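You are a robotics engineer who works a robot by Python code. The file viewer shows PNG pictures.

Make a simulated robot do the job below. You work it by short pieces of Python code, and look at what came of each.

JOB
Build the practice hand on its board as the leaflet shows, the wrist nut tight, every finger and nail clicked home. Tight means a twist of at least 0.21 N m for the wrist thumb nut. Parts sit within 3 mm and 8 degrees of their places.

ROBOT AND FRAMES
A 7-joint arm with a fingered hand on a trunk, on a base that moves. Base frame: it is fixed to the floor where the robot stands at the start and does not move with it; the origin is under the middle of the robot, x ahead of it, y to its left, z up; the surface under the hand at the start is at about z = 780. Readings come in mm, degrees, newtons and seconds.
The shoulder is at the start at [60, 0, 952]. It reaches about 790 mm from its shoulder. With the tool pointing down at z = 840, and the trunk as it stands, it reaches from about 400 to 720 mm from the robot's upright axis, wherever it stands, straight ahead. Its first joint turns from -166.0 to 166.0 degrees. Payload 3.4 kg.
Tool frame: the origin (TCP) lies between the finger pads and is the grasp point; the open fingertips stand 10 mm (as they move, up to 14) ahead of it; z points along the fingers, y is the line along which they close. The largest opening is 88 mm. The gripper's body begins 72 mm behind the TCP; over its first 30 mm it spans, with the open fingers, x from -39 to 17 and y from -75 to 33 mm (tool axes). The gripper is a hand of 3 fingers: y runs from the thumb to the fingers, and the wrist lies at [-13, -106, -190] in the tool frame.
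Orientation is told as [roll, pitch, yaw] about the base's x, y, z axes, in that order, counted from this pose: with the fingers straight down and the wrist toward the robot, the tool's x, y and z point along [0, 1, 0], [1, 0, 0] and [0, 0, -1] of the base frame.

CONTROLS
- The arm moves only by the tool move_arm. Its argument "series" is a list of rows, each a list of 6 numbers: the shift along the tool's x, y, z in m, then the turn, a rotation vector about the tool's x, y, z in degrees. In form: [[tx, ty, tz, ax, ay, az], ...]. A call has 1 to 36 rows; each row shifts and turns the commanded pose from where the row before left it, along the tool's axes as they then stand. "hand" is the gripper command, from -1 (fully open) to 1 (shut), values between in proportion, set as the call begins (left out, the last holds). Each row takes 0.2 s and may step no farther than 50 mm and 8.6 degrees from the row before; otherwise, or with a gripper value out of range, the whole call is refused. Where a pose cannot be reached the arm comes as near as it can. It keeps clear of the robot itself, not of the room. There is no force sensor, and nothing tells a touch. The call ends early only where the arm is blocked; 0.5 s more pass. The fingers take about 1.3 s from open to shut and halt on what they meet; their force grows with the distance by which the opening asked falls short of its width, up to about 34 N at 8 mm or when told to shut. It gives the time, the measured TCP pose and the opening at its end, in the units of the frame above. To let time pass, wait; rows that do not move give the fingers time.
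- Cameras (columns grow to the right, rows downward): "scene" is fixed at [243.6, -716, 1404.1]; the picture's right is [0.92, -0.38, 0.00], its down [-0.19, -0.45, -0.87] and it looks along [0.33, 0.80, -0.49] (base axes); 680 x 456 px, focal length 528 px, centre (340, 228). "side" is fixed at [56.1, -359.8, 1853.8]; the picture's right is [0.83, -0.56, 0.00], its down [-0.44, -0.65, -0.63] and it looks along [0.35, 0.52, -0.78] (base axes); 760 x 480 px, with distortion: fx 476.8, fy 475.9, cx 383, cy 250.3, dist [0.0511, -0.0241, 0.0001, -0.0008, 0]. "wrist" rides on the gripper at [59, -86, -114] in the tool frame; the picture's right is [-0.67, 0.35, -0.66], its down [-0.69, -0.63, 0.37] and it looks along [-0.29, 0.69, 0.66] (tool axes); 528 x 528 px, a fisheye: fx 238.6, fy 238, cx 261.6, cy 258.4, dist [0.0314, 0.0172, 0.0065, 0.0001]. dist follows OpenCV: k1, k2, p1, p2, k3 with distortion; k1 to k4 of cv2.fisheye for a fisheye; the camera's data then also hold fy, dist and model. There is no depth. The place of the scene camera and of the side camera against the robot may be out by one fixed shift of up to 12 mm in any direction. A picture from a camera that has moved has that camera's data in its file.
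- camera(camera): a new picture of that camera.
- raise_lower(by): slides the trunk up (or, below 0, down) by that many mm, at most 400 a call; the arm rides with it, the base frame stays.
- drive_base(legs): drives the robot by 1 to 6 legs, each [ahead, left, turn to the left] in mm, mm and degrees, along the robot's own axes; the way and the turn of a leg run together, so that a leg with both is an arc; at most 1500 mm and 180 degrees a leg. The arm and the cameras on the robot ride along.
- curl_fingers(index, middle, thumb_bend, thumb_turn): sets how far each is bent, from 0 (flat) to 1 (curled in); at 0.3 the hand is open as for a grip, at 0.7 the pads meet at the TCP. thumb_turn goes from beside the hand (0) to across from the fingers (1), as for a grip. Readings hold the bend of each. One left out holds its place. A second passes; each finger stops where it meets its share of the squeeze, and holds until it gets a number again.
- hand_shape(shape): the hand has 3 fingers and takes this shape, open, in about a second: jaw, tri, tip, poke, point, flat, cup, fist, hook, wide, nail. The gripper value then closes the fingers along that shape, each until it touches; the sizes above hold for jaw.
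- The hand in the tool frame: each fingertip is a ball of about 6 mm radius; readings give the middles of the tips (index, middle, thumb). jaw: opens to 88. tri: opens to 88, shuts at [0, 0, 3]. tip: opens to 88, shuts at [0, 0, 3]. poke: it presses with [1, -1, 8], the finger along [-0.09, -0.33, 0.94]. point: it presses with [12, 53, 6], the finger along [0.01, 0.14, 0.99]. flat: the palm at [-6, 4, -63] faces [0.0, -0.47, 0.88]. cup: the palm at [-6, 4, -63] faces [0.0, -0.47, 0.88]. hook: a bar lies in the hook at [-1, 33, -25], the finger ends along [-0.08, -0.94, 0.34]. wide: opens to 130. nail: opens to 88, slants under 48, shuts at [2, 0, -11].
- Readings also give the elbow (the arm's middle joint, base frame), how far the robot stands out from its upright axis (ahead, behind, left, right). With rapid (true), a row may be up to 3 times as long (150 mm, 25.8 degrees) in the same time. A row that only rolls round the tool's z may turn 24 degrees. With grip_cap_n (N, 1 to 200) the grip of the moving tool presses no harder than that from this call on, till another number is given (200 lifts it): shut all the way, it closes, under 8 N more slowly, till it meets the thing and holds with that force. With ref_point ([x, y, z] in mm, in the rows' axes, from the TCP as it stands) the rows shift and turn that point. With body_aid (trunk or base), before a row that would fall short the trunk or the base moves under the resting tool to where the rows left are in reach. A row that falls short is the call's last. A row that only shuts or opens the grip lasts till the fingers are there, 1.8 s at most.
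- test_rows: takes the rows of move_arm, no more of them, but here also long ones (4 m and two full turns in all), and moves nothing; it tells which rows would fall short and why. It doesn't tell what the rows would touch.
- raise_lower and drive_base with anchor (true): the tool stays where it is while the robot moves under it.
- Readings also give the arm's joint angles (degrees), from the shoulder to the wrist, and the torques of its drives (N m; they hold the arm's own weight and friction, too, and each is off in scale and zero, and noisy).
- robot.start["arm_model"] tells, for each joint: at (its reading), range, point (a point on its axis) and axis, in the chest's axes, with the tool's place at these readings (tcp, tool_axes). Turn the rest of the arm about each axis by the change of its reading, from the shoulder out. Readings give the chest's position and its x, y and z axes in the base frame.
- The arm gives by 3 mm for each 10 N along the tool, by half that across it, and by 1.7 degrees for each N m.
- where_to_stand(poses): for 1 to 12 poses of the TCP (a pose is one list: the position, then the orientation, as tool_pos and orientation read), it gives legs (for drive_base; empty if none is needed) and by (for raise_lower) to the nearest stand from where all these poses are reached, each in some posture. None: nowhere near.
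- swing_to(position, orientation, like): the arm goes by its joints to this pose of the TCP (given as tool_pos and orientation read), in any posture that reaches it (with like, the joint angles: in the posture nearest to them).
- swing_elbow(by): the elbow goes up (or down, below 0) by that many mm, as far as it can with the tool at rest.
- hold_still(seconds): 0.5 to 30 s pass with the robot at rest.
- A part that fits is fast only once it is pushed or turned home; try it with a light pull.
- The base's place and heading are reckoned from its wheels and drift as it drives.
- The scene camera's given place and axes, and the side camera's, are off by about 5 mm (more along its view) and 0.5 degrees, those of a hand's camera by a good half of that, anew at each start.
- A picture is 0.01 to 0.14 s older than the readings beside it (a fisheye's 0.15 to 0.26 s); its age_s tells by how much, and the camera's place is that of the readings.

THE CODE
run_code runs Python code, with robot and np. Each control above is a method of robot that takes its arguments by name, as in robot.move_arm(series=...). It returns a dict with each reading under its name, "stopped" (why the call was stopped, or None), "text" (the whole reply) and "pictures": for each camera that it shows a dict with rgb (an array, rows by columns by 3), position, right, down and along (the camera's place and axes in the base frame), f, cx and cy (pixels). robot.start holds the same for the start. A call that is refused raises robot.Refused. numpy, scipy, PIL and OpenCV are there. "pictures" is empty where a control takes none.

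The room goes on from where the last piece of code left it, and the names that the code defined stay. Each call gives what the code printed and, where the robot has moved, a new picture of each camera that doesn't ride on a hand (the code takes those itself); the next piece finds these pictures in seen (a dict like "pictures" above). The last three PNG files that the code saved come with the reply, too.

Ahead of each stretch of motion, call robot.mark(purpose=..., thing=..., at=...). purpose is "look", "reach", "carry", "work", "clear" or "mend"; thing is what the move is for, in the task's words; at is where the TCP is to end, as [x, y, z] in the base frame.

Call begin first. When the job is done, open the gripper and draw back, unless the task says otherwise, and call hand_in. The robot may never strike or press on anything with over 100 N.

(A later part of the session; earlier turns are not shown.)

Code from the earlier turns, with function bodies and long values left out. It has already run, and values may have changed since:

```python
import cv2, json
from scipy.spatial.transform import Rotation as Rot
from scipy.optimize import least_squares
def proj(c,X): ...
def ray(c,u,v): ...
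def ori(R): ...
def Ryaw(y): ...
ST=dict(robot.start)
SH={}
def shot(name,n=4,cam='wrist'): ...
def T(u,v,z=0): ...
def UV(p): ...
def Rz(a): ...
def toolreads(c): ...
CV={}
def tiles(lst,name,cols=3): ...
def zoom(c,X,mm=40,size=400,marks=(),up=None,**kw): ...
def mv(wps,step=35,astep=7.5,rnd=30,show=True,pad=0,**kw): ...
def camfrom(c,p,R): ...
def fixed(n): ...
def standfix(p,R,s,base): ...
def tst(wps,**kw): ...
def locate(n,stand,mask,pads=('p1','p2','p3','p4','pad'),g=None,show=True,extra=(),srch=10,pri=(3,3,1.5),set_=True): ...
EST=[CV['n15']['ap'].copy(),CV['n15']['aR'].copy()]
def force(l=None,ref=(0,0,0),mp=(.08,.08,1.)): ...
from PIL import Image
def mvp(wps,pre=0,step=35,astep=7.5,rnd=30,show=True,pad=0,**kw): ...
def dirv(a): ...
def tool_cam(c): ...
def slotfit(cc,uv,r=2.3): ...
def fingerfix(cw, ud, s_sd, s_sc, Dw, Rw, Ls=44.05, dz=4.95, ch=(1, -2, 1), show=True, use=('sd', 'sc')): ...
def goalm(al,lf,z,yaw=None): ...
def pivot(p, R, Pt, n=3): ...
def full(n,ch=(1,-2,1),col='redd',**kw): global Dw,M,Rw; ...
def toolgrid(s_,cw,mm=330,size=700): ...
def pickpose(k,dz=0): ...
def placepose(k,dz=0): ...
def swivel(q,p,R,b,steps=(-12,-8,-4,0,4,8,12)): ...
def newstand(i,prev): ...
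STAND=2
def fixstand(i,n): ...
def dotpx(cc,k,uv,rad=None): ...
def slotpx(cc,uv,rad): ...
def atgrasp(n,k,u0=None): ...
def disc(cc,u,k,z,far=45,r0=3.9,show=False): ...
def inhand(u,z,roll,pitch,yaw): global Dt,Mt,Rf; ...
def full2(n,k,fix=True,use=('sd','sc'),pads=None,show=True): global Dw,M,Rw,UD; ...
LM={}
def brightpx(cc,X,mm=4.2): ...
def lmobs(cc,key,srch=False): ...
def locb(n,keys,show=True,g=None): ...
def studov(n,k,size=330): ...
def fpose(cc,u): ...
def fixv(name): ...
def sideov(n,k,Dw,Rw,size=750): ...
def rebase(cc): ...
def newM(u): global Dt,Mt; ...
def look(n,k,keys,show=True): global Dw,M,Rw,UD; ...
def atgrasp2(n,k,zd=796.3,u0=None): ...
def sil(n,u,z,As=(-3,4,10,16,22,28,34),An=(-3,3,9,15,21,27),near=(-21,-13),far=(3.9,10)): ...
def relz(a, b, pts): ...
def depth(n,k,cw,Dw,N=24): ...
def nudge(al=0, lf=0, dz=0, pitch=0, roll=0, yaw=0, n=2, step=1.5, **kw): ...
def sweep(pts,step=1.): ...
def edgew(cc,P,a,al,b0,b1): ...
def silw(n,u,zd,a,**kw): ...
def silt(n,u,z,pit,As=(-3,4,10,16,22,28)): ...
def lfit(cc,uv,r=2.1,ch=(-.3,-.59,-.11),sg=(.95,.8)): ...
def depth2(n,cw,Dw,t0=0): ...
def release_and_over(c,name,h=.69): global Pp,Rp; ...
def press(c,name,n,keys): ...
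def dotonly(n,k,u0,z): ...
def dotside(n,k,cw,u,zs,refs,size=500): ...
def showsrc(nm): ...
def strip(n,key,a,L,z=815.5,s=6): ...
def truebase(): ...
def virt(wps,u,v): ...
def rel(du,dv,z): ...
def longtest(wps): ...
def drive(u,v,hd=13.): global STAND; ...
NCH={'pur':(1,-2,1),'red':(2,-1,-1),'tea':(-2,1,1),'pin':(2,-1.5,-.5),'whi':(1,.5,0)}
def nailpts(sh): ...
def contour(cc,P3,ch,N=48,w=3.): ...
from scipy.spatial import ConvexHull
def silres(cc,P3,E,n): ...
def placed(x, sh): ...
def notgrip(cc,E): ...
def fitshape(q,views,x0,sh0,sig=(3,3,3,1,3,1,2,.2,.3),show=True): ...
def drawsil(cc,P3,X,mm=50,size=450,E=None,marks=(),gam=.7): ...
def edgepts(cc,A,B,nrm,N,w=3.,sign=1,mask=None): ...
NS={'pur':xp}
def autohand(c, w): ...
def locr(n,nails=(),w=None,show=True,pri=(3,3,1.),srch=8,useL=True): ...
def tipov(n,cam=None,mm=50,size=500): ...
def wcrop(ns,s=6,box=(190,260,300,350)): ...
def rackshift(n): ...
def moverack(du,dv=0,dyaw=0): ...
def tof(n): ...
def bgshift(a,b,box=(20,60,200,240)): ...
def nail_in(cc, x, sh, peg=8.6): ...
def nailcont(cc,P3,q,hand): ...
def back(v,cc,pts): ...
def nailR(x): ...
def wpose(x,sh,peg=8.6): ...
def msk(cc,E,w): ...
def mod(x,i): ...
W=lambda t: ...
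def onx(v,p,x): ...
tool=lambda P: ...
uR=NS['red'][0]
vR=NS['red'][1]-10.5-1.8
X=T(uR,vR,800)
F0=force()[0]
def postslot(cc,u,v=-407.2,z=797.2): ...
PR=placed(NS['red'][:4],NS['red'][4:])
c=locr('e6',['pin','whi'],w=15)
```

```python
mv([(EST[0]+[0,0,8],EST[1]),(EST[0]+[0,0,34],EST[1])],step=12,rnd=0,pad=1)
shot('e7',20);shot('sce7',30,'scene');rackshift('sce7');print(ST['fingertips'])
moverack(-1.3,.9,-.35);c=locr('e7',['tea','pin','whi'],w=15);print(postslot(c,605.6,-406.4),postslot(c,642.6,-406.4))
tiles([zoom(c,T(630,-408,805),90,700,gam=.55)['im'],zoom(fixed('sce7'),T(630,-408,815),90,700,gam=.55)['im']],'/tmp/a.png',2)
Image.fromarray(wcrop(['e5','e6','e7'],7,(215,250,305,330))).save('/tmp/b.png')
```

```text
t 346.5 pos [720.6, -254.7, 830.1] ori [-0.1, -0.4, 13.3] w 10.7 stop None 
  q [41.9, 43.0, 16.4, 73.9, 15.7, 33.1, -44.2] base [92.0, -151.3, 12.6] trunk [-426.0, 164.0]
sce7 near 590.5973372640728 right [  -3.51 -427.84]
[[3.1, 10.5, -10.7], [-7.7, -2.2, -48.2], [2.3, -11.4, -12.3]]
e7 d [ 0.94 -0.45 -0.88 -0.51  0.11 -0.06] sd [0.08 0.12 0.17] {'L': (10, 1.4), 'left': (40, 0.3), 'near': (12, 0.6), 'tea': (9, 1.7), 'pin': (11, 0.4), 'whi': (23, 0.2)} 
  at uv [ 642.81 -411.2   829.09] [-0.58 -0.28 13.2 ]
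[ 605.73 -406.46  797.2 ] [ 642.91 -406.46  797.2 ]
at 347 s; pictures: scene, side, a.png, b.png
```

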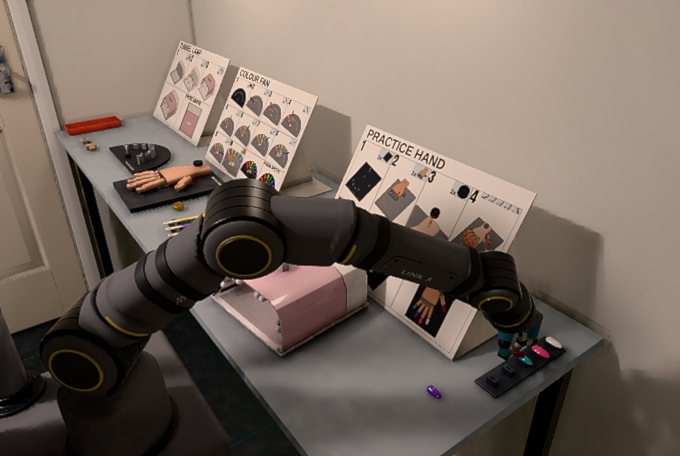

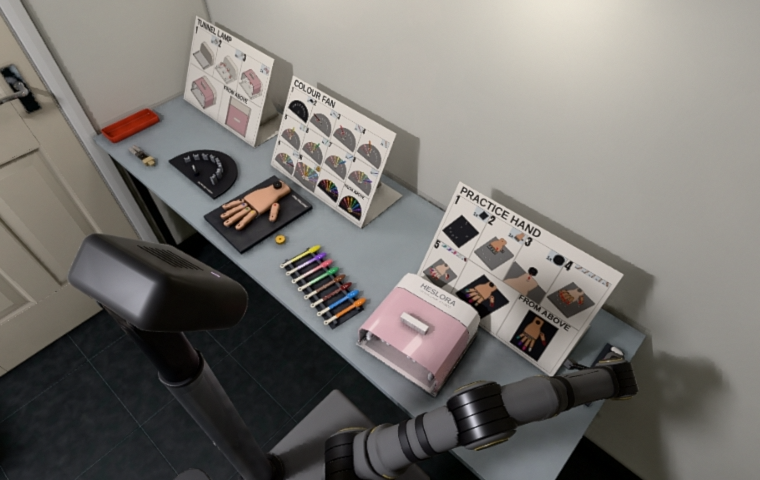

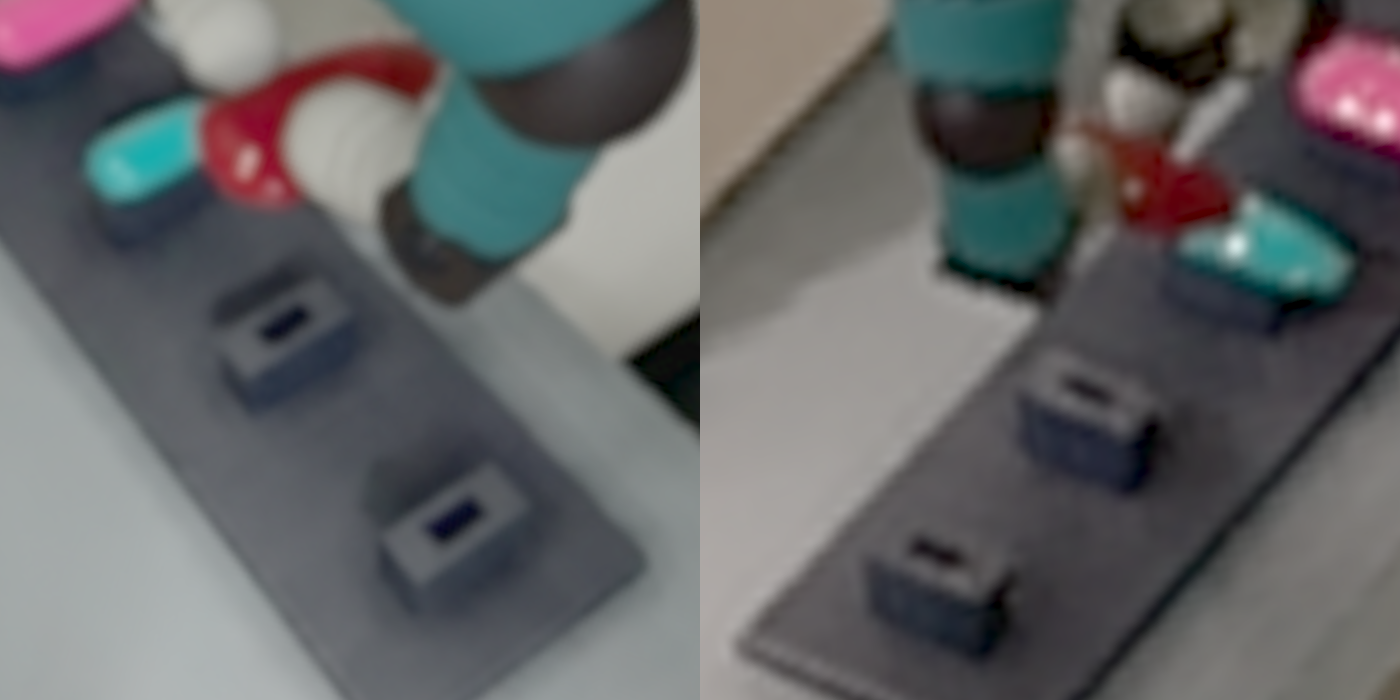

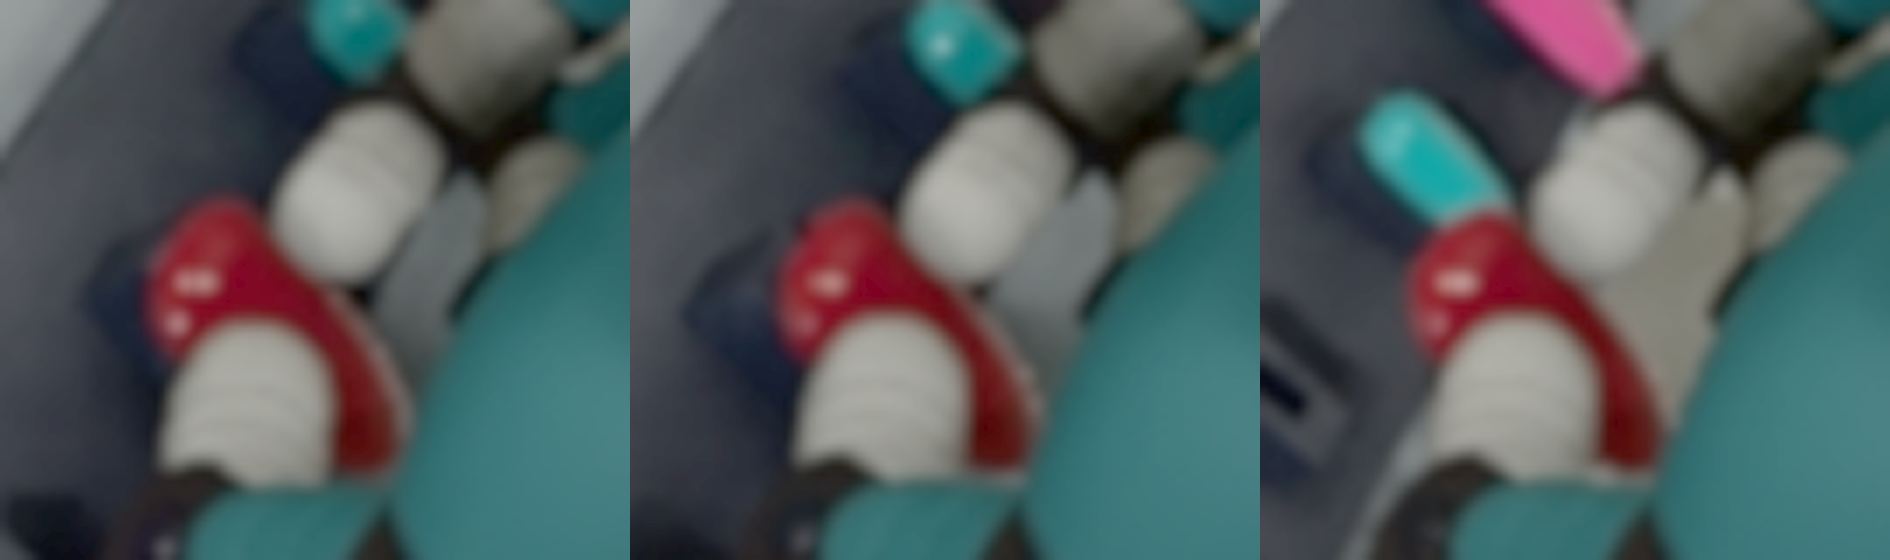

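```python
rebase(c);PG=np.array([4.85,0.1,-5.7])
def over(key,a,h,al=0,lf=0,yaw=0):
    R=Ryaw(a-270+yaw);return LM[key][1]+[0,0,h]+al*dirv(a)+lf*dirv(a+90)-R@PG,R
def tohub(yaw=-8):
    U=UV(EST[0]);b=UV(np.r_[truebase()[:2],0])
    wp=[(T(min(U[0]-30,630),-408,905),13),(T(545,-320,960),5),(T(520,max(b[1]-20,-280),965),yaw)]
    tst(wp,step=40,rnd=35);mv(wp,step=40,rnd=35)
robot.mark(purpose='carry',thing='red nail',at=[float(v) for v in over('sred',232.3,0)[0]])
tohub()
drive(72,320)
P_,R_=over('sred',232.3,30)
wp=[(P_+[20,-25,60],-30),(P_,R_)]
tst(wp,step=40,rnd=30)
```

```text
10 every row is in reach
fingertips at the last pose, as now bent (base frame): [[560.0, -65.0, 978.0], [547.0, -73.0, 1015.0], [539.0, -63.0, 979.0]]
t 349.2 pos [549.6, -65.3, 966.1] ori [0.4, 0.0, -7.9] w 9.9 stop None 
  q [36.6, -10.4, 33.6, 115.5, -8.5, 38.2, 24.2] base [92.0, -151.3, 12.6] trunk [-426.0, 164.0]
t 352.2 pos [454.2, 414.8, 966.9] ori [0.5, 0.1, -7.4] w 9.9 stop None 
  q [36.7, -10.4, 33.6, 115.5, -8.4, 38.2, 24.1] base [-6.2, 329.0, 13.2] trunk [-426.0, 164.0]
stand 4 [ 65.22 321.63] 13.161813842646835
8 every row is in reach
fingertips at the last pose, as now bent (base frame): [[335.0, 605.0, 855.0], [320.0, 604.0, 892.0], [319.0, 618.0, 856.0]]
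at 352 s; pictures: scene, side
```

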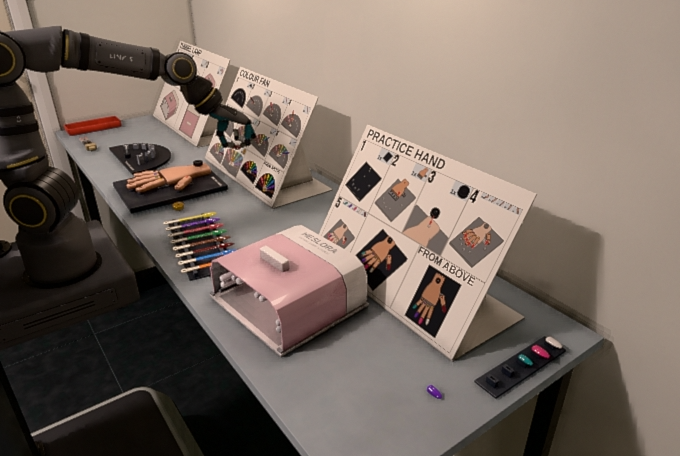

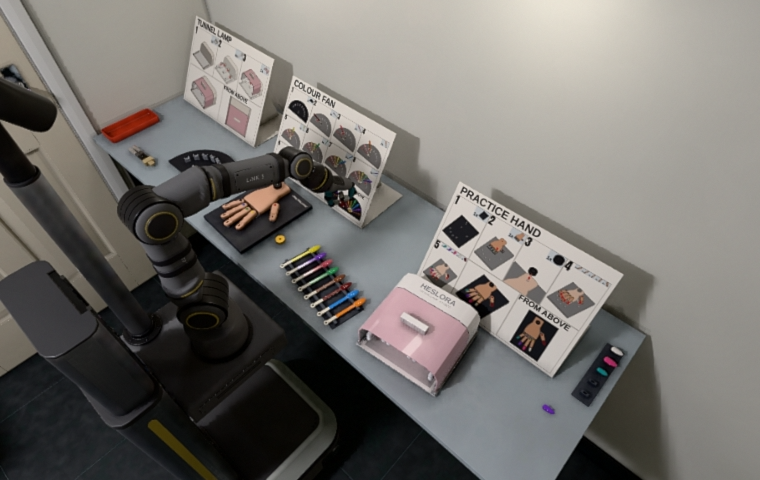

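```python
mv(wp,step=40,rnd=30,pad=1)
shot('e8',12);c0=locate('e8',STAND,autohand(SH['e8'],15),pads=(),pri=(10,10,2),srch=14,set_=False)
v=zoom(c0,np.array([310,660,820.]),230,900,gam=.8,marks=[LM[q][1] for q in('bolt','dred','sred','dyel','dgrn','dblu','dblk','syel','sgrn','sblu','sblk')]);Image.fromarray(v['im']).save('/tmp/a.png')
Image.fromarray(wcrop(['e7','e8'],7,(215,250,305,330))).save('/tmp/b.png')
```

```text
t 354.9 pos [325.3, 609.9, 843.5] ori [0.3, 0.3, -37.4] w 9.8 stop None 
  q [75.4, -30.8, 112.7, 112.7, -10.3, 55.2, 97.2] base [-6.2, 328.9, 13.2] trunk [-426.0, 164.0]
e8 n 43 [] med 0.20 d [-1.53  0.49  0.59 -0.06  0.07  0.26] sd [0.22 0.16 0.48] 
  at [321.13 609.94 843.56] [  0.25   0.33 -37.23] vs est [-0.47 -2.59  3.56]
at 355 s; pictures: scene, side, a.png, b.png
```

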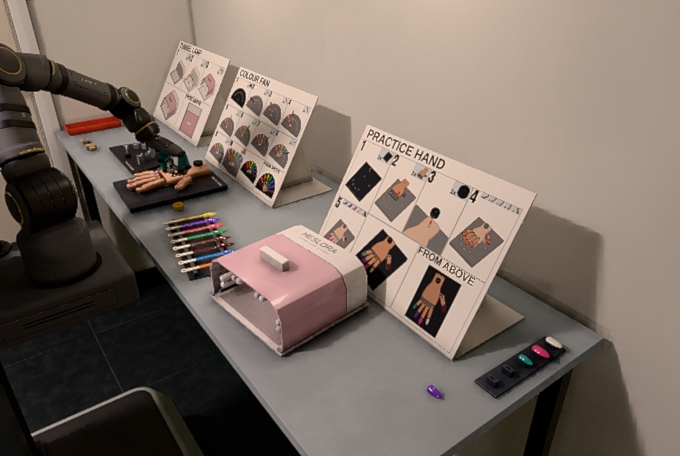

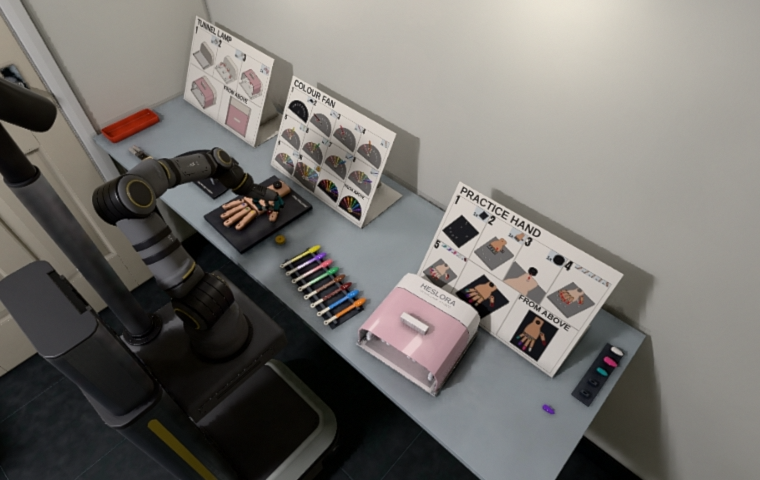

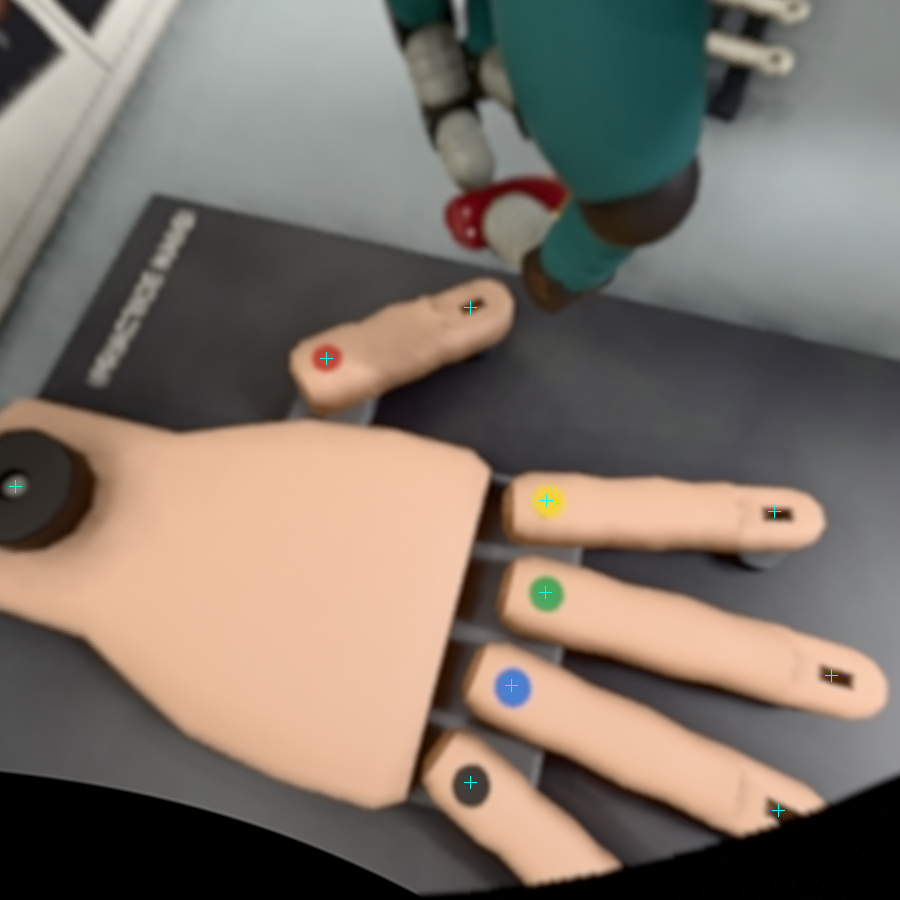

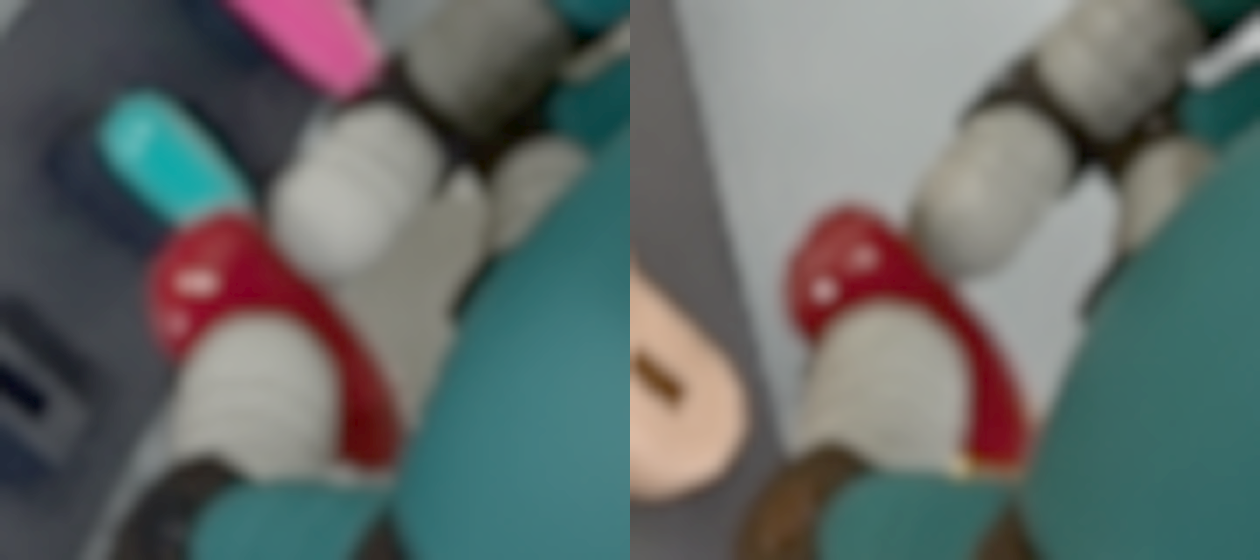

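```python
shot('e8',30);shot('sce8',30,'scene');shot('sde8',30,'side')
KT=['bolt','dred','dyel','dgrn','dblu','dblk','syel','sgrn','sred']
c=locb('e8',KT,g=(c0['ap'],c0['aR']));fixstand(STAND,'e8')
tcs={n:tool_cam(SH[n]) for n in('e5','e7','e8')}
I3=dict(ap=np.zeros(3),aR=np.eye(3));shR=NS['red'][4:].copy()
Pn=nail_in(I3,[4.85,0.1,-5.0,0,0,0],shR,peg=8.1)
def tview(n,P,mm=44,size=600,E=None,gam=.7,marks=()):
    cc=tool_cam(SH[n]);v=zoom(cc,np.array([0,0,-6.]),mm,size,up=(0,0,-1),gam=gam,sharp=.7,marks=marks);uv=proj(v,P);h=uv[ConvexHull(uv).vertices];cv2.polylines(v['im'],[np.round(h*16).astype(np.int32)],True,(255,255,0),1,cv2.LINE_AA,4)
    for e in([] if E is None else E):
        o,d=ray(cc,*e);q=proj(v,o+100*d);cv2.circle(v['im'],(int(round(q[0])),int(round(q[1]))),2,(0,255,0),-1)
    return v['im']
tiles([tview(n,Pn) for n in('e5','e7','e8')],'/tmp/a.png',3)
Pw=nail_in(c,[4.85,0.1,-5.0,0,0,0],shR,peg=8.1)
tiles([drawsil(fixv(nm+'e8'),Pw,Pw.mean(0)-[0,0,10],90,700,marks=[LM['sred'][1],LM['dred'][1]]) for nm in('sc','sd')],'/tmp/b.png',2)
```

```text
e8 d [-0.93  0.21 -0.36  0.14 -0.07  0.39] sd [0.09 0.07 0.21] {'bolt': (0.07, 0.07), 'dred': (-0.04, -0.12), 'dyel': (-0.16, 0.07), 'dgrn': (-0.09, -0.24), 'dblu': (0.15, 0.01), 'dblk': (0.0, 0.06), 'syel': (-0.63, 0.31), 'sgrn': (0.29, 0.13), 'sred': (0.46, -0.12)} 
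  at [321.73 609.66 842.61] [  0.49   0.34 -37.1 ] vs est [ 0.13 -2.87  2.61]
stand 4 [-1.61 -2.98  0.35] dz -0.3593058561389171
at 355 s; pictures: a.png, b.png
```

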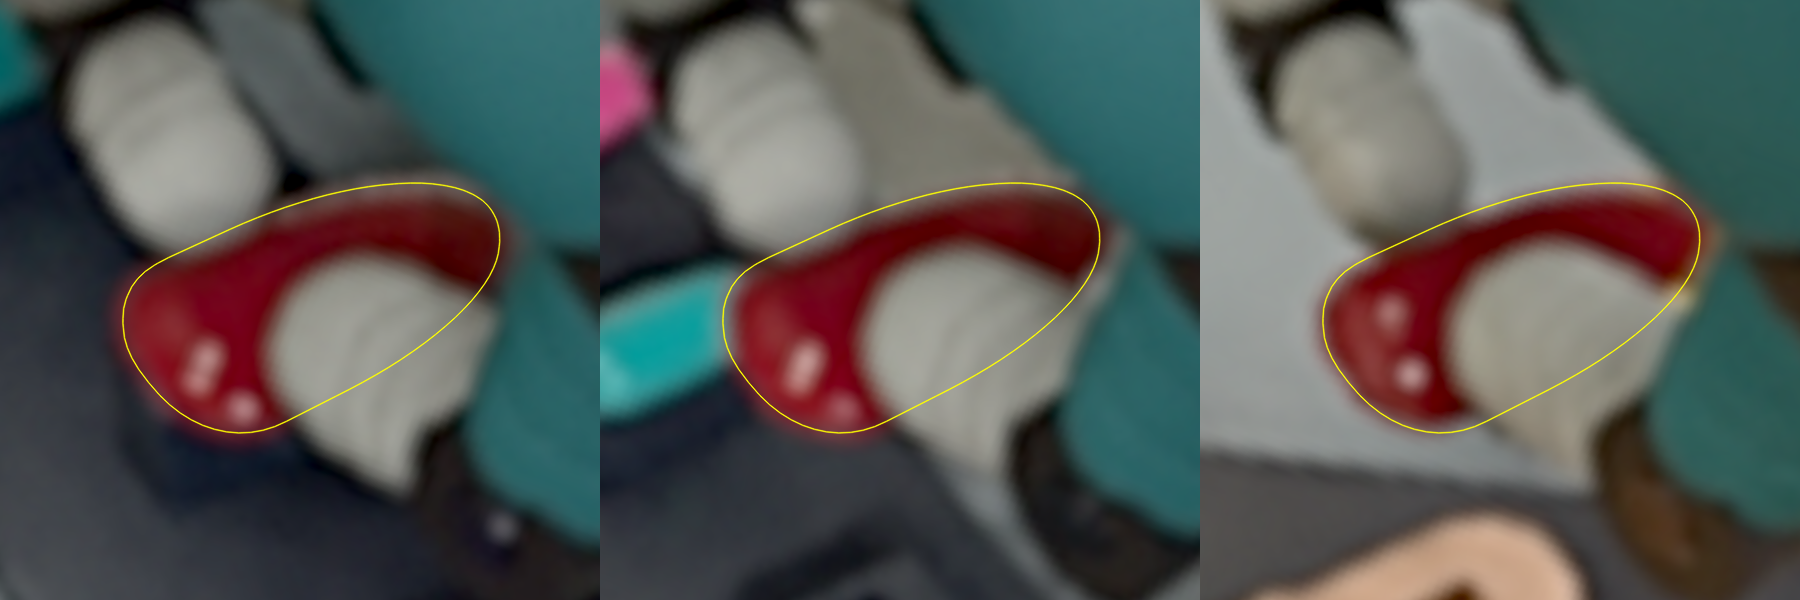

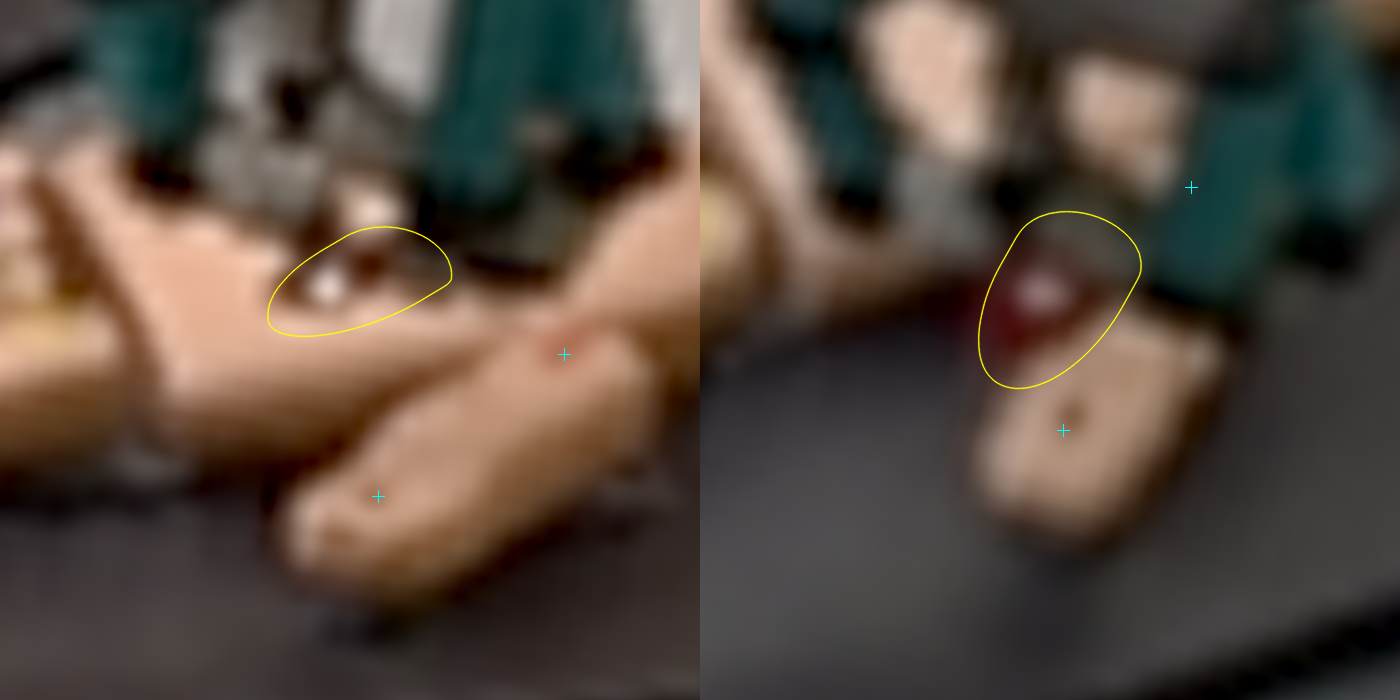

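```python
avail={'bolt':0,'dred':0,'sred':0,'dblk':1,'sblk':1,'dblu':2,'sblu':2,'dgrn':3,'sgrn':3,'dyel':4,'syel':4}
VW={'k3':0,'k4':0,'k7':1,'r2':1,'r3':1,'r11':1,'r13':2,'g3':2,'g4':2,'g8':2,'g9':3,'y2':3,'y3':3,'y6':3,'y7':3,'y8':4,'y9':4,'y10':4,'e8':4}
def inhandpx(q): return q[0]>205 and q[1]>225 and q[1]<352 and not(q[0]<222)
OBS=[]
for n,lv in VW.items():
    cc=CV[n]
    for key,l in avail.items():
        if l>lv: continue
        q=proj(cc,LM[key][1])
        if np.hypot(*(q-[262,258]))>255 or (q[0]>218 and 235<q[1]<355): continue
        try: u,sg_=lmobs(cc,key)
        except Exception as e: continue
        if np.isfinite(u).all() and np.linalg.norm(u-q)<1.3: OBS.append((n,key,np.array(u),sg_))
keys=list(avail);vs_=list(VW);st_=sorted({SH[n]['stand'] for n in vs_});print(len(OBS),{k_:sum(o[1]==k_ for o in OBS) for k_ in keys},st_)
PR0={n:standfix(*toolreads(SH[n]),SH[n]['stand'],SH[n]['base']) for n in vs_}
def unp(x):
    L={k_:LM[k_][1]+x[3*i:3*i+3] for i,k_ in enumerate(keys)};o=3*len(keys);S={s_:x[o+3*i:o+3*i+3] for i,s_ in enumerate(st_)};o+=3*len(st_);zb=x[o];o+=1
    return L,S,zb,{n:x[o+6*i:o+6*i+6] for i,n in enumerate(vs_)}
def f(x):
    L,S,zb,Vv=unp(x);r=[];cams={}
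    for n in vs_:
        p0,Q0=PR0[n];s_=S[SH[n]['stand']];ctr=np.array([290,680,0.]);p=ctr+Rz(s_[2])@(p0-ctr)+[s_[0],s_[1],zb]+Vv[n][:3];Q=Rot.from_rotvec(np.radians(Vv[n][3:])).as_matrix()@Rz(s_[2])@Q0
        cams[n]=camfrom(SH[n],p,Q);r+=[Vv[n][:3]/.7,Vv[n][3:]/.12]
    r+=[(proj(cams[n],L[k_])-u)/sg_ for n,k_,u,sg_ in OBS]
    d=np.array([L[k_]-LM[k_][1] for k_ in keys]);r+=[d.mean(0)/.05,d.ravel()/3,[zb/3]]+[S[s_]/[3,3,.3] for s_ in st_]
    return np.concatenate(r)
x0=np.zeros(3*len(keys)+3*len(st_)+1+6*len(vs_));s=least_squares(f,x0,loss='soft_l1',f_scale=1.5);L,S,zb,Vv=unp(s.x);sd_=np.sqrt(np.diag(np.linalg.inv(s.jac.T@s.jac)))
for i,k_ in enumerate(keys): print(k_,L[k_],L[k_]-LM[k_][1],sd_[3*i:3*i+3])
print(S,zb,s.cost)
```

```text
128 {'bolt': 17, 'dred': 19, 'sred': 17, 'dblk': 17, 'sblk': 15, 'dblu': 12, 'sblu': 10, 'dgrn': 8, 'sgrn': 9, 'dyel': 3, 'syel': 1} [2, 4]
bolt [392.54 715.13 832.99] [ 0.12 -0.16 -0.6 ] [0.51 0.48 0.33]
dred [351.49 650.84 820.47] [-0.17 -0.1  -0.03] [0.35 0.36 0.31]
sred [324.85 615.62 815.25] [ 0.2  -0.68 -0.45] [0.35 0.44 0.35]
dblk [273.57 725.62 820.47] [ 0.02 -0.03  0.17] [0.21 0.23 0.28]
sblk [230.34 735.17 815.64] [ 0.05 -0.03  0.24] [0.32 0.32 0.35]
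dblu [273.47 704.37 820.54] [ 0.   -0.04  0.14] [0.15 0.17 0.28]
sblu [211.11 701.91 815.35] [-0.14 -0.15 -0.15] [0.36 0.34 0.46]
dgrn [274.61 682.52 820.63] [0.1  0.14 0.23] [0.12 0.16 0.3 ]
sgrn [207.62 670.08 815.85] [0.22 0.18 0.35] [0.38 0.37 0.44]
dyel [282.69 661.99 820.7 ] [-0.15  0.3   0.3 ] [0.16 0.23 0.38]
syel [229.28 638.05 815.29] [-0.25  0.56 -0.21] [0.99 1.19 2.44]
{2: array([-0.91,  0.49,  0.11]), 4: array([-0.11,  0.04, -0.09])} -0.34747560048649423 36.075005337794344
at 355 s; pictures: none, as the robot has not moved
```

```python
for k_ in keys:
    P_=L[k_].copy()
    if k_[0]=='s':
        o_=np.mean([CV[n]['position'] for n,kk,_,_ in OBS if kk==k_],0);P_=P_+(o_-P_)*((815.55+P_[2])/2-P_[2])/(o_[2]-P_[2])
    LM[k_]=(LM[k_][0],P_)+tuple(LM[k_][2:])
PG=np.array([4.8,0.35,-5.7]);KS='sred';AS=232.3
def pegstate(c):
    X=c['ap']+c['aR']@PG;d=X-LM[KS][1];tip=d+c['aR']@[0,0,5.5]
    print('peg root al %.2f lf %.2f h %.2f | tip al %.2f lf %.2f'%(d@dirv(AS),d@dirv(AS+90),d[2],tip@dirv(AS),tip@dirv(AS+90)),'yaw err %.2f'%(ori(c['aR'])[2]+270-AS),'dF',(force()[0]-F0)[:3],'w',ST['width']);return d
def nlook(n,keys,ref,sh,show=True):
    shot(n,12);c=locb(n,keys);pegstate(c)
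    if show:
        Pn=nail_in(I3,list(PG+[0,0,.7])+[0,0,0],sh,peg=8.1);tiles([tview(m,Pn) for m in list(ref)+[n]],'/tmp/a.png',len(ref)+1)
    return c
c=locb('e8',KT);rebase(c)
mv([over(KS,AS,16),over(KS,AS,10)],step=9,rnd=0,pad=1);F0=force()[0]
KT=['bolt','dred','dyel','dgrn','dblu','dblk','syel']
c=nlook('e9',KT,['e8'],shR)
```

```text
e8 d [-0.21  0.   -0.48 -0.01 -0.1  -0.09] sd [0.08 0.06 0.18] {'bolt': (0.03, -0.0), 'dred': (-0.14, -0.09), 'dyel': (0.01, -0.02), 'dgrn': (-0.04, -0.0), 'dblu': (0.0, -0.01), 'dblk': (0.06, 0.01), 'syel': (-0.0, -0.05), 'sgrn': (0.03, 0.12), 'sred': (0.11, 0.26)} 
  at [321.53 609.66 842.49] [  0.39   0.22 -37.19] vs est [-0.07 -2.87  2.49]
t 356.2 pos [324.8, 612.3, 822.4] ori [-0.2, 0.1, -38.0] w 8.2 stop None 
  q [78.3, -34.5, 115.6, 112.5, -7.6, 53.2, 97.2] base [-6.2, 328.9, 13.2] trunk [-426.0, 164.0]
e9 d [ 0.5   0.62  0.78 -0.03 -0.1  -0.07] sd [0.07 0.04 0.19] {'bolt': (0.11, 0.02), 'dred': (-0.24, -0.07), 'dyel': (0.07, 0.03), 'dgrn': (-0.03, 0.03), 'dblu': (-0.03, 0.04), 'dblk': (0.02, -0.02), 'syel': (0.04, -0.09)} 
  at [322.61 611.66 822.86] [ -0.14   0.02 -37.73] vs est [ 1.01 -0.55  3.16]
peg root al -0.19 lf 1.14 h 13.15 | tip al -0.18 lf 1.14 yaw err -0.03 dF [0. 0. 0.] w 8.2
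at 356 s; pictures: scene, side, a.png
```

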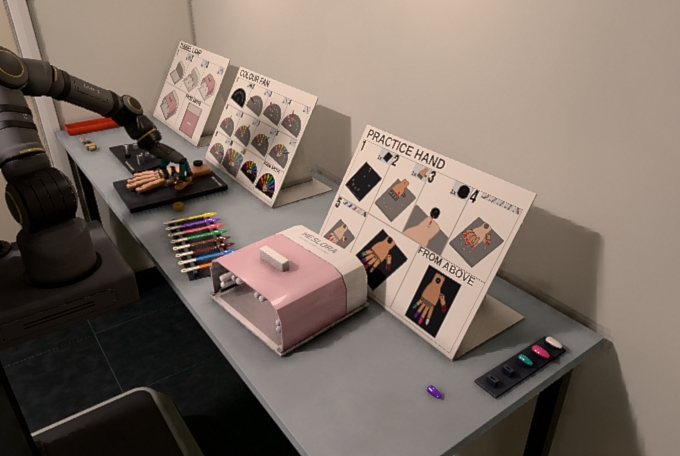

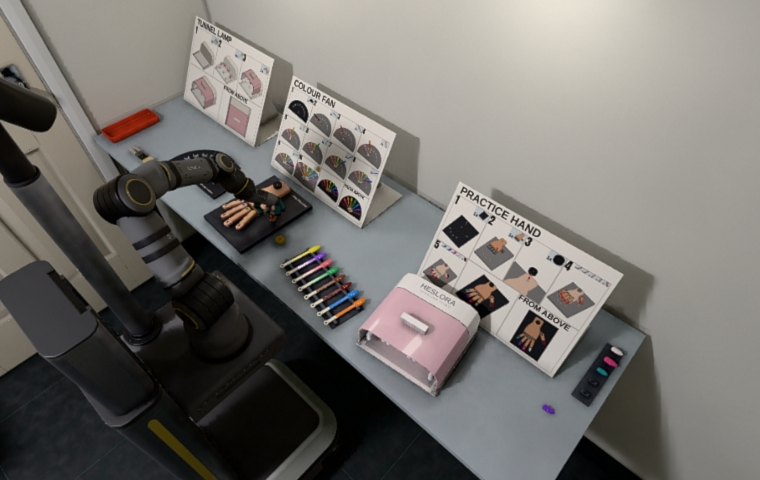

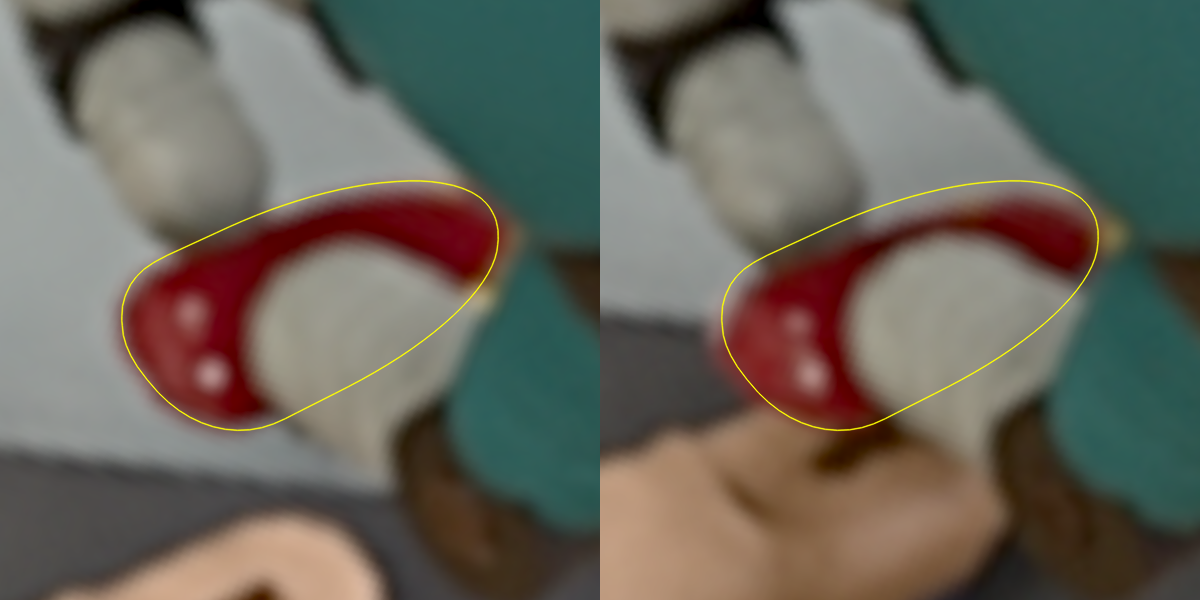

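```python
r_=robot.camera(camera='wrist');print({k_:r_[k_] for k_ in r_ if k_ in('time_s','width','fingertips')},ST['fingertips'])
shot('e9b',20);shot('sce9',30,'scene');shot('sde9',30,'side')
def ncont(n,x,sh,q):
    cc=tool_cam(SH[n]);P=nail_in(I3,x,sh,peg=8.1);E,nn,ct=contour(cc,P,NCH[q],N=60,w=3.5)
    return E,nn,ct
ims=[];CT={}
for n in('e5','e7','e8','e9b'):
    E,nn,ct=ncont(n,[4.85,.1,-5.0,0,0,0],shR,'red');r=silres(tool_cam(SH[n]),nail_in(I3,[4.85,.1,-5.0,0,0,0],shR,peg=8.1),E,None);CT[n]=(E,r,ct)
    ims.append(tview(n,Pn,size=480,E=E[ct>60]))
print(np.c_[np.arange(60),CT['e5'][0].round(),np.array([CT[n][1] for n in CT]).T.round(2),CT['e9b'][2].round()][::2])
tiles(ims,'/tmp/a.png',4)
c=CV['e9'];Pw=nail_in(c,[4.85,0.1,-5.0,0,0,0],shR,peg=8.1)
tiles([drawsil(fixv(nm+'e9'),Pw,Pw.mean(0)-[0,0,5],70,700,marks=[LM['sred'][1],LM['dred'][1]]) for nm in('sc','sd')],'/tmp/b.png',2)
```

```text
{} [[2.9, 10.1, -9.7], [-7.7, -2.2, -48.2], [3.7, -11.3, -12.7]]
[[  0.   237.   289.     0.38   0.54   0.09  -0.13  26.  ]
 [  2.   238.   286.     0.11   0.25   0.31   0.73 109.  ]
 [  4.   240.   283.     0.08  -0.01   0.13   1.1  141.  ]
 [  6.   243.   280.     0.3   -0.18   0.12   0.63 136.  ]
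 [  8.   246.   279.     0.38  -0.29  -0.15  -1.12 135.  ]
 [ 10.   250.   280.    -0.22  -0.9   -0.76  -2.02 121.  ]
 [ 12.   252.   282.    -1.03  -1.55  -1.02  -2.    98.  ]
 [ 14.   254.   285.    -1.56  -1.89  -0.85  -1.99  93.  ]
 [ 16.   257.   288.    -1.82  -2.07  -1.33  -2.34  81.  ]
 [ 18.   260.   290.    -1.3   -1.55  -1.15  -2.13  61.  ]
 [ 20.   263.   293.    -0.95  -1.41  -1.13  -1.76  59.  ]
 [ 22.   265.   295.    -0.79  -1.47  -1.03  -1.34  66.  ]
 [ 24.   267.   298.    -0.84  -1.24  -0.96  -1.36  85.  ]
 [ 26.   269.   302.    -0.82  -1.    -0.58  -1.44  96.  ]
 [ 28.   270.   305.    -0.75  -0.86  -0.7   -1.44 107.  ]
 [ 30.   273.   308.     0.95   1.41   0.51  -1.19 133.  ]
 [ 32.   273.   312.     0.69   0.66   0.35  -0.06 148.  ]
 [ 34.   271.   316.     1.31   1.49   1.16   1.7  132.  ]
 [ 36.   267.   318.     1.49   1.43   1.14   0.54 143.  ]
 [ 38.   263.   318.     1.6    1.6    1.61   0.08 136.  ]
 [ 40.   259.   318.     3.2    2.92   2.29   2.1   68.  ]
 [ 42.   255.   316.     3.04   3.09   2.85   2.91  33.  ]
 [ 44.   252.   313.     1.64  -1.21   3.2    3.23   2.  ]
 [ 46.   251.   308.    -1.84   2.83   1.03   1.36  -5.  ]
 [ 48.   248.   307.    -0.54  -2.3   -3.44   3.2   -7.  ]
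 [ 50.   244.   305.     0.38  -3.38   1.84   0.   -11.  ]
 [ 52.   241.   303.     0.67   1.07   2.54  -2.31 -24.  ]
 [ 54.   239.   300.     0.54   0.57  -1.13  -0.54  28.  ]
 [ 56.   236.   297.     0.82   0.48  -0.92  -0.47  68.  ]
 [ 58.   236.   293.     0.4    0.15  -0.33  -0.63  37.  ]]
at 356 s; pictures: a.png, b.png
```

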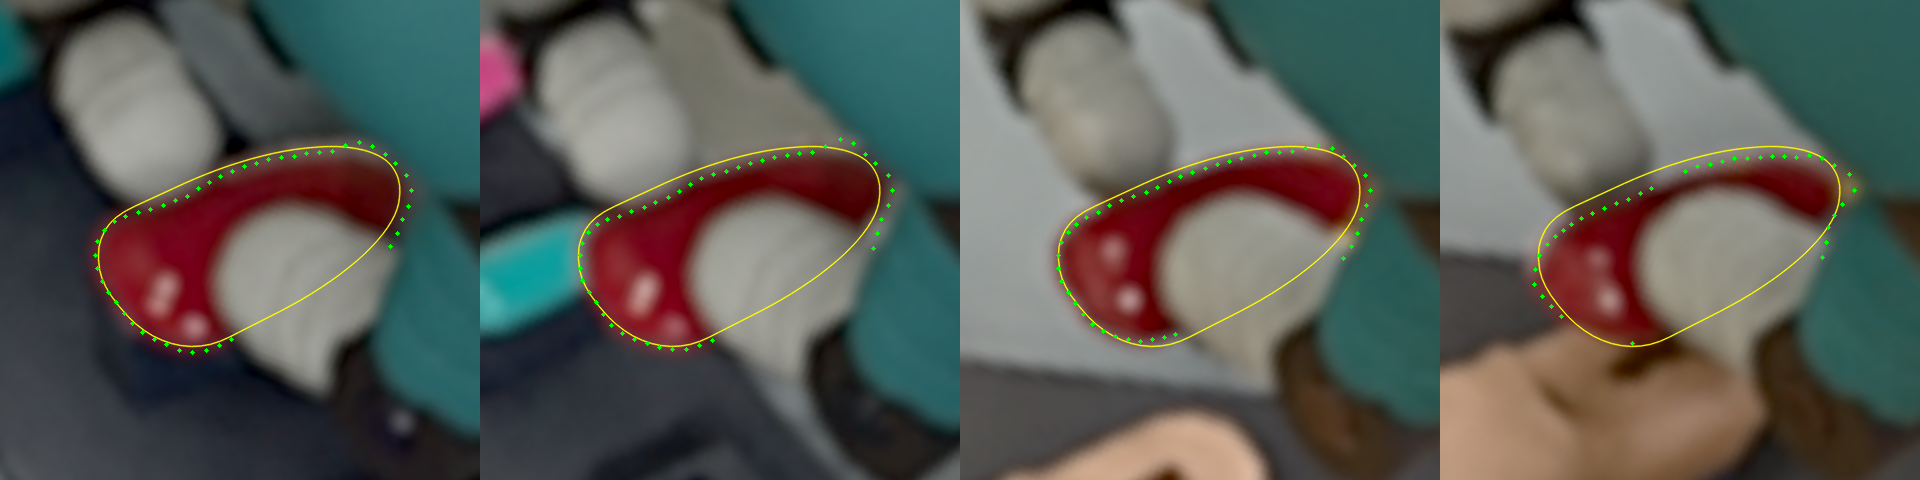

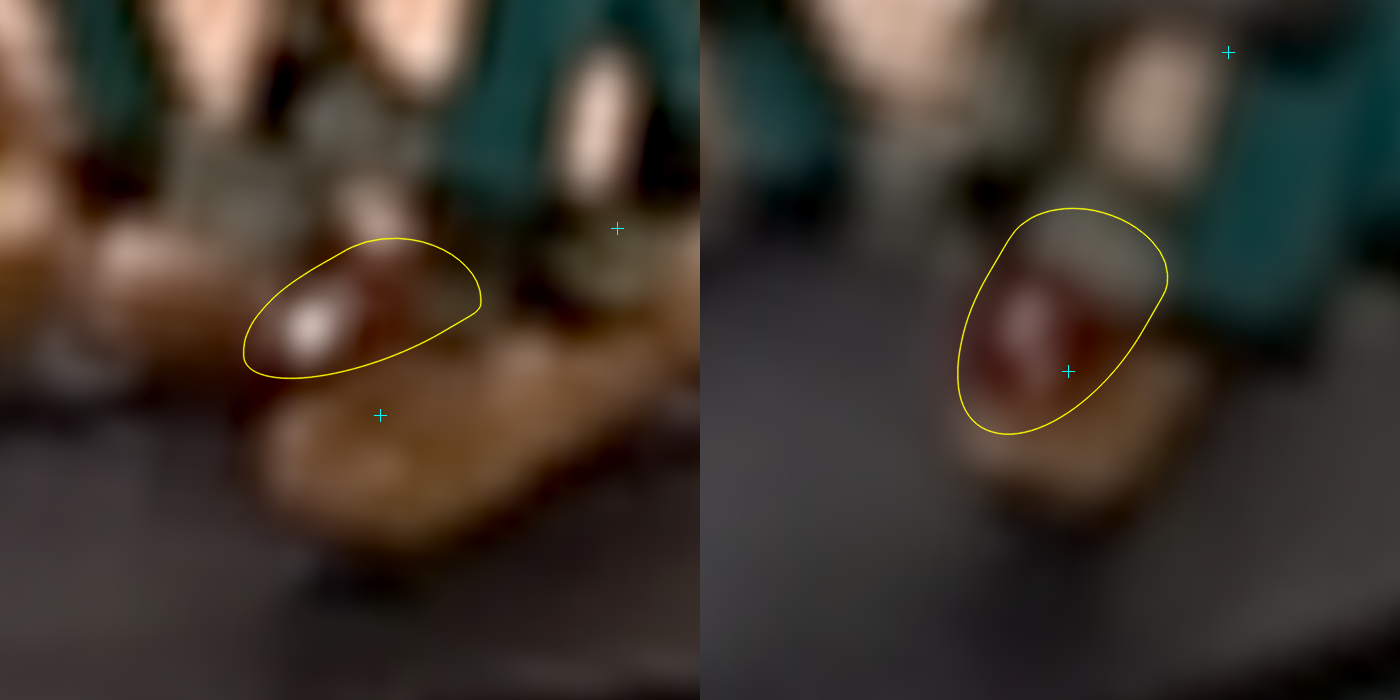

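```python
Pn=nail_in(I3,list(PG+[0,0,.7])+[0,0,0],shR,peg=8.1)
tiles([tview(m,Pn) for m in ['e7','e8','e9','e9b']],'/tmp/a.png',2)
Image.fromarray(SH['e9b']['rgb']).resize((1056,1056),Image.LANCZOS).save('/tmp/b.png')
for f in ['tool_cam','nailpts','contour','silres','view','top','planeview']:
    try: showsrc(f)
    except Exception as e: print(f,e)
```

```text
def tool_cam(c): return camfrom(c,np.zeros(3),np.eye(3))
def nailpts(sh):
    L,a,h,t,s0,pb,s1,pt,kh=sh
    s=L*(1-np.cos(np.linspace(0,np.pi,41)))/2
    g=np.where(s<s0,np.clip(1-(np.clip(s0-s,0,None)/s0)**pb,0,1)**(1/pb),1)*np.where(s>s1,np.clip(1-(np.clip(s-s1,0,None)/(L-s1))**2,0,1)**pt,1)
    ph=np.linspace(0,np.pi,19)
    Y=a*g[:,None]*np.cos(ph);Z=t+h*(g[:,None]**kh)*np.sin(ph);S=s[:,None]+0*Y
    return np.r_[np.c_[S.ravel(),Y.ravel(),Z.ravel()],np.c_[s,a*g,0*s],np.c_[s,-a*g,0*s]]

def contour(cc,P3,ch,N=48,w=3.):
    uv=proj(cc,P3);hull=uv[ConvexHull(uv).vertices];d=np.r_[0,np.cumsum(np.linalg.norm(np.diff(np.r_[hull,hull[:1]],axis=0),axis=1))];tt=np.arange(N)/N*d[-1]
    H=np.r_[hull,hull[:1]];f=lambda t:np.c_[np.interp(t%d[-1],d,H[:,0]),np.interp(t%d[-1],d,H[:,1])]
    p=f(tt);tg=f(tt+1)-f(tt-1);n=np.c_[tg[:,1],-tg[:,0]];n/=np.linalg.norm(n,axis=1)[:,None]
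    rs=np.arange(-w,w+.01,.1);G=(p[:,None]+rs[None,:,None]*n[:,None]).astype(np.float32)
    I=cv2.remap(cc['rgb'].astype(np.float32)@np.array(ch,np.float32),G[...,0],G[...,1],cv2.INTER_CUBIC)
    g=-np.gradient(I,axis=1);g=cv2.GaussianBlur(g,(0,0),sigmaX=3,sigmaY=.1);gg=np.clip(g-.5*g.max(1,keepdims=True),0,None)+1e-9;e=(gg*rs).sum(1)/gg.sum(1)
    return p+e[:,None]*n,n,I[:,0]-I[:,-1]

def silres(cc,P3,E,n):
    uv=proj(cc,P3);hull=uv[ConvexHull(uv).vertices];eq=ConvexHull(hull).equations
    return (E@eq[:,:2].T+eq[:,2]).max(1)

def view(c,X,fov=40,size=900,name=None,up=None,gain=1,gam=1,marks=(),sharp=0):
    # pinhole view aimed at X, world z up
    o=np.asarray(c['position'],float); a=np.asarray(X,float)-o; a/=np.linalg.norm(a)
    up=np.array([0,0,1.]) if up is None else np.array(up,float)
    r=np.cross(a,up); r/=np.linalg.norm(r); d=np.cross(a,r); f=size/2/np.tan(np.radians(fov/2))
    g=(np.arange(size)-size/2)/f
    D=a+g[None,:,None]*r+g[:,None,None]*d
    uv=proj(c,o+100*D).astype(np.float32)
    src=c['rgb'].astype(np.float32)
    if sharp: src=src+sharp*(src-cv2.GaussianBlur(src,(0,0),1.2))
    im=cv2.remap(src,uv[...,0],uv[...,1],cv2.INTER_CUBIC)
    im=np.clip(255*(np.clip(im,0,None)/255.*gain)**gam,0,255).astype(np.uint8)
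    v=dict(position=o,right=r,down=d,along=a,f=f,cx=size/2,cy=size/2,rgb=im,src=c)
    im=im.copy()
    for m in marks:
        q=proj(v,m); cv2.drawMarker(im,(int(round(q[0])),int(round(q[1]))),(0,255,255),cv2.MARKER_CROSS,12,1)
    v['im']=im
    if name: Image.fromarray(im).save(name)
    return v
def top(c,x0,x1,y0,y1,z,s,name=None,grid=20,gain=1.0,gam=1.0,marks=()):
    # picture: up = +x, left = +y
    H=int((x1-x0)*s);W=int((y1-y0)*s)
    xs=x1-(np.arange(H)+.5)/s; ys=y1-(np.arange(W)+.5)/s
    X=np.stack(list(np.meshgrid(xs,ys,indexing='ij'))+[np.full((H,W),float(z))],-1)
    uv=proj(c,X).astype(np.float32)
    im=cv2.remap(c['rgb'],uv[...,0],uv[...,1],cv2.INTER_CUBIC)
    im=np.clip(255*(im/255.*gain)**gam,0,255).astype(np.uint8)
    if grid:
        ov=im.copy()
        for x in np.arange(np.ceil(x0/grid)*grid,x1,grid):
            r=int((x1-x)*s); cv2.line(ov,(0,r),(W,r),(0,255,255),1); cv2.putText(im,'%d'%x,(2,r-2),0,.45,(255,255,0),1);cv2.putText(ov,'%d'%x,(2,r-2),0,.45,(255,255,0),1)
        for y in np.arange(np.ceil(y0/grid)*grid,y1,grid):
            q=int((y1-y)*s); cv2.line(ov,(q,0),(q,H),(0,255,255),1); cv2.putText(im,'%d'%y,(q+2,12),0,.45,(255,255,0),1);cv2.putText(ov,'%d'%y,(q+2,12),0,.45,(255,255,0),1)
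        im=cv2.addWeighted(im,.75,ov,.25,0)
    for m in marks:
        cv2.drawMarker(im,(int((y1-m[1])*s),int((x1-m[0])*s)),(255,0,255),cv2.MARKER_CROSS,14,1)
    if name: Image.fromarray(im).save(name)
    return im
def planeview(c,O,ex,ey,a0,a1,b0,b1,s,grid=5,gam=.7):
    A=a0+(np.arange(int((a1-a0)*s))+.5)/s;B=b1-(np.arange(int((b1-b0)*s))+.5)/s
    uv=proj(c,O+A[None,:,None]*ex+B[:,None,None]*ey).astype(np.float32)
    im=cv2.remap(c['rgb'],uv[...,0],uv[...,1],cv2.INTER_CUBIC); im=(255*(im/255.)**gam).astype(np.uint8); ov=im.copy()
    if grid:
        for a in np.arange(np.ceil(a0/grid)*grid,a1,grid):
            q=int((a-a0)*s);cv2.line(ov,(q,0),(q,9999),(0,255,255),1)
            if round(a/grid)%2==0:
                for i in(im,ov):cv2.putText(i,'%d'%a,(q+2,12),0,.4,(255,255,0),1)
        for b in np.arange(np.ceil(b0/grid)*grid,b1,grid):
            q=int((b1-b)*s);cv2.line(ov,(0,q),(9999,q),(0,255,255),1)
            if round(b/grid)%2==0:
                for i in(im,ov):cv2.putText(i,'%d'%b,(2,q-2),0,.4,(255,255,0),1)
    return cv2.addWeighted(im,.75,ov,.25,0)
at 356 s; pictures: a.png, b.png
```

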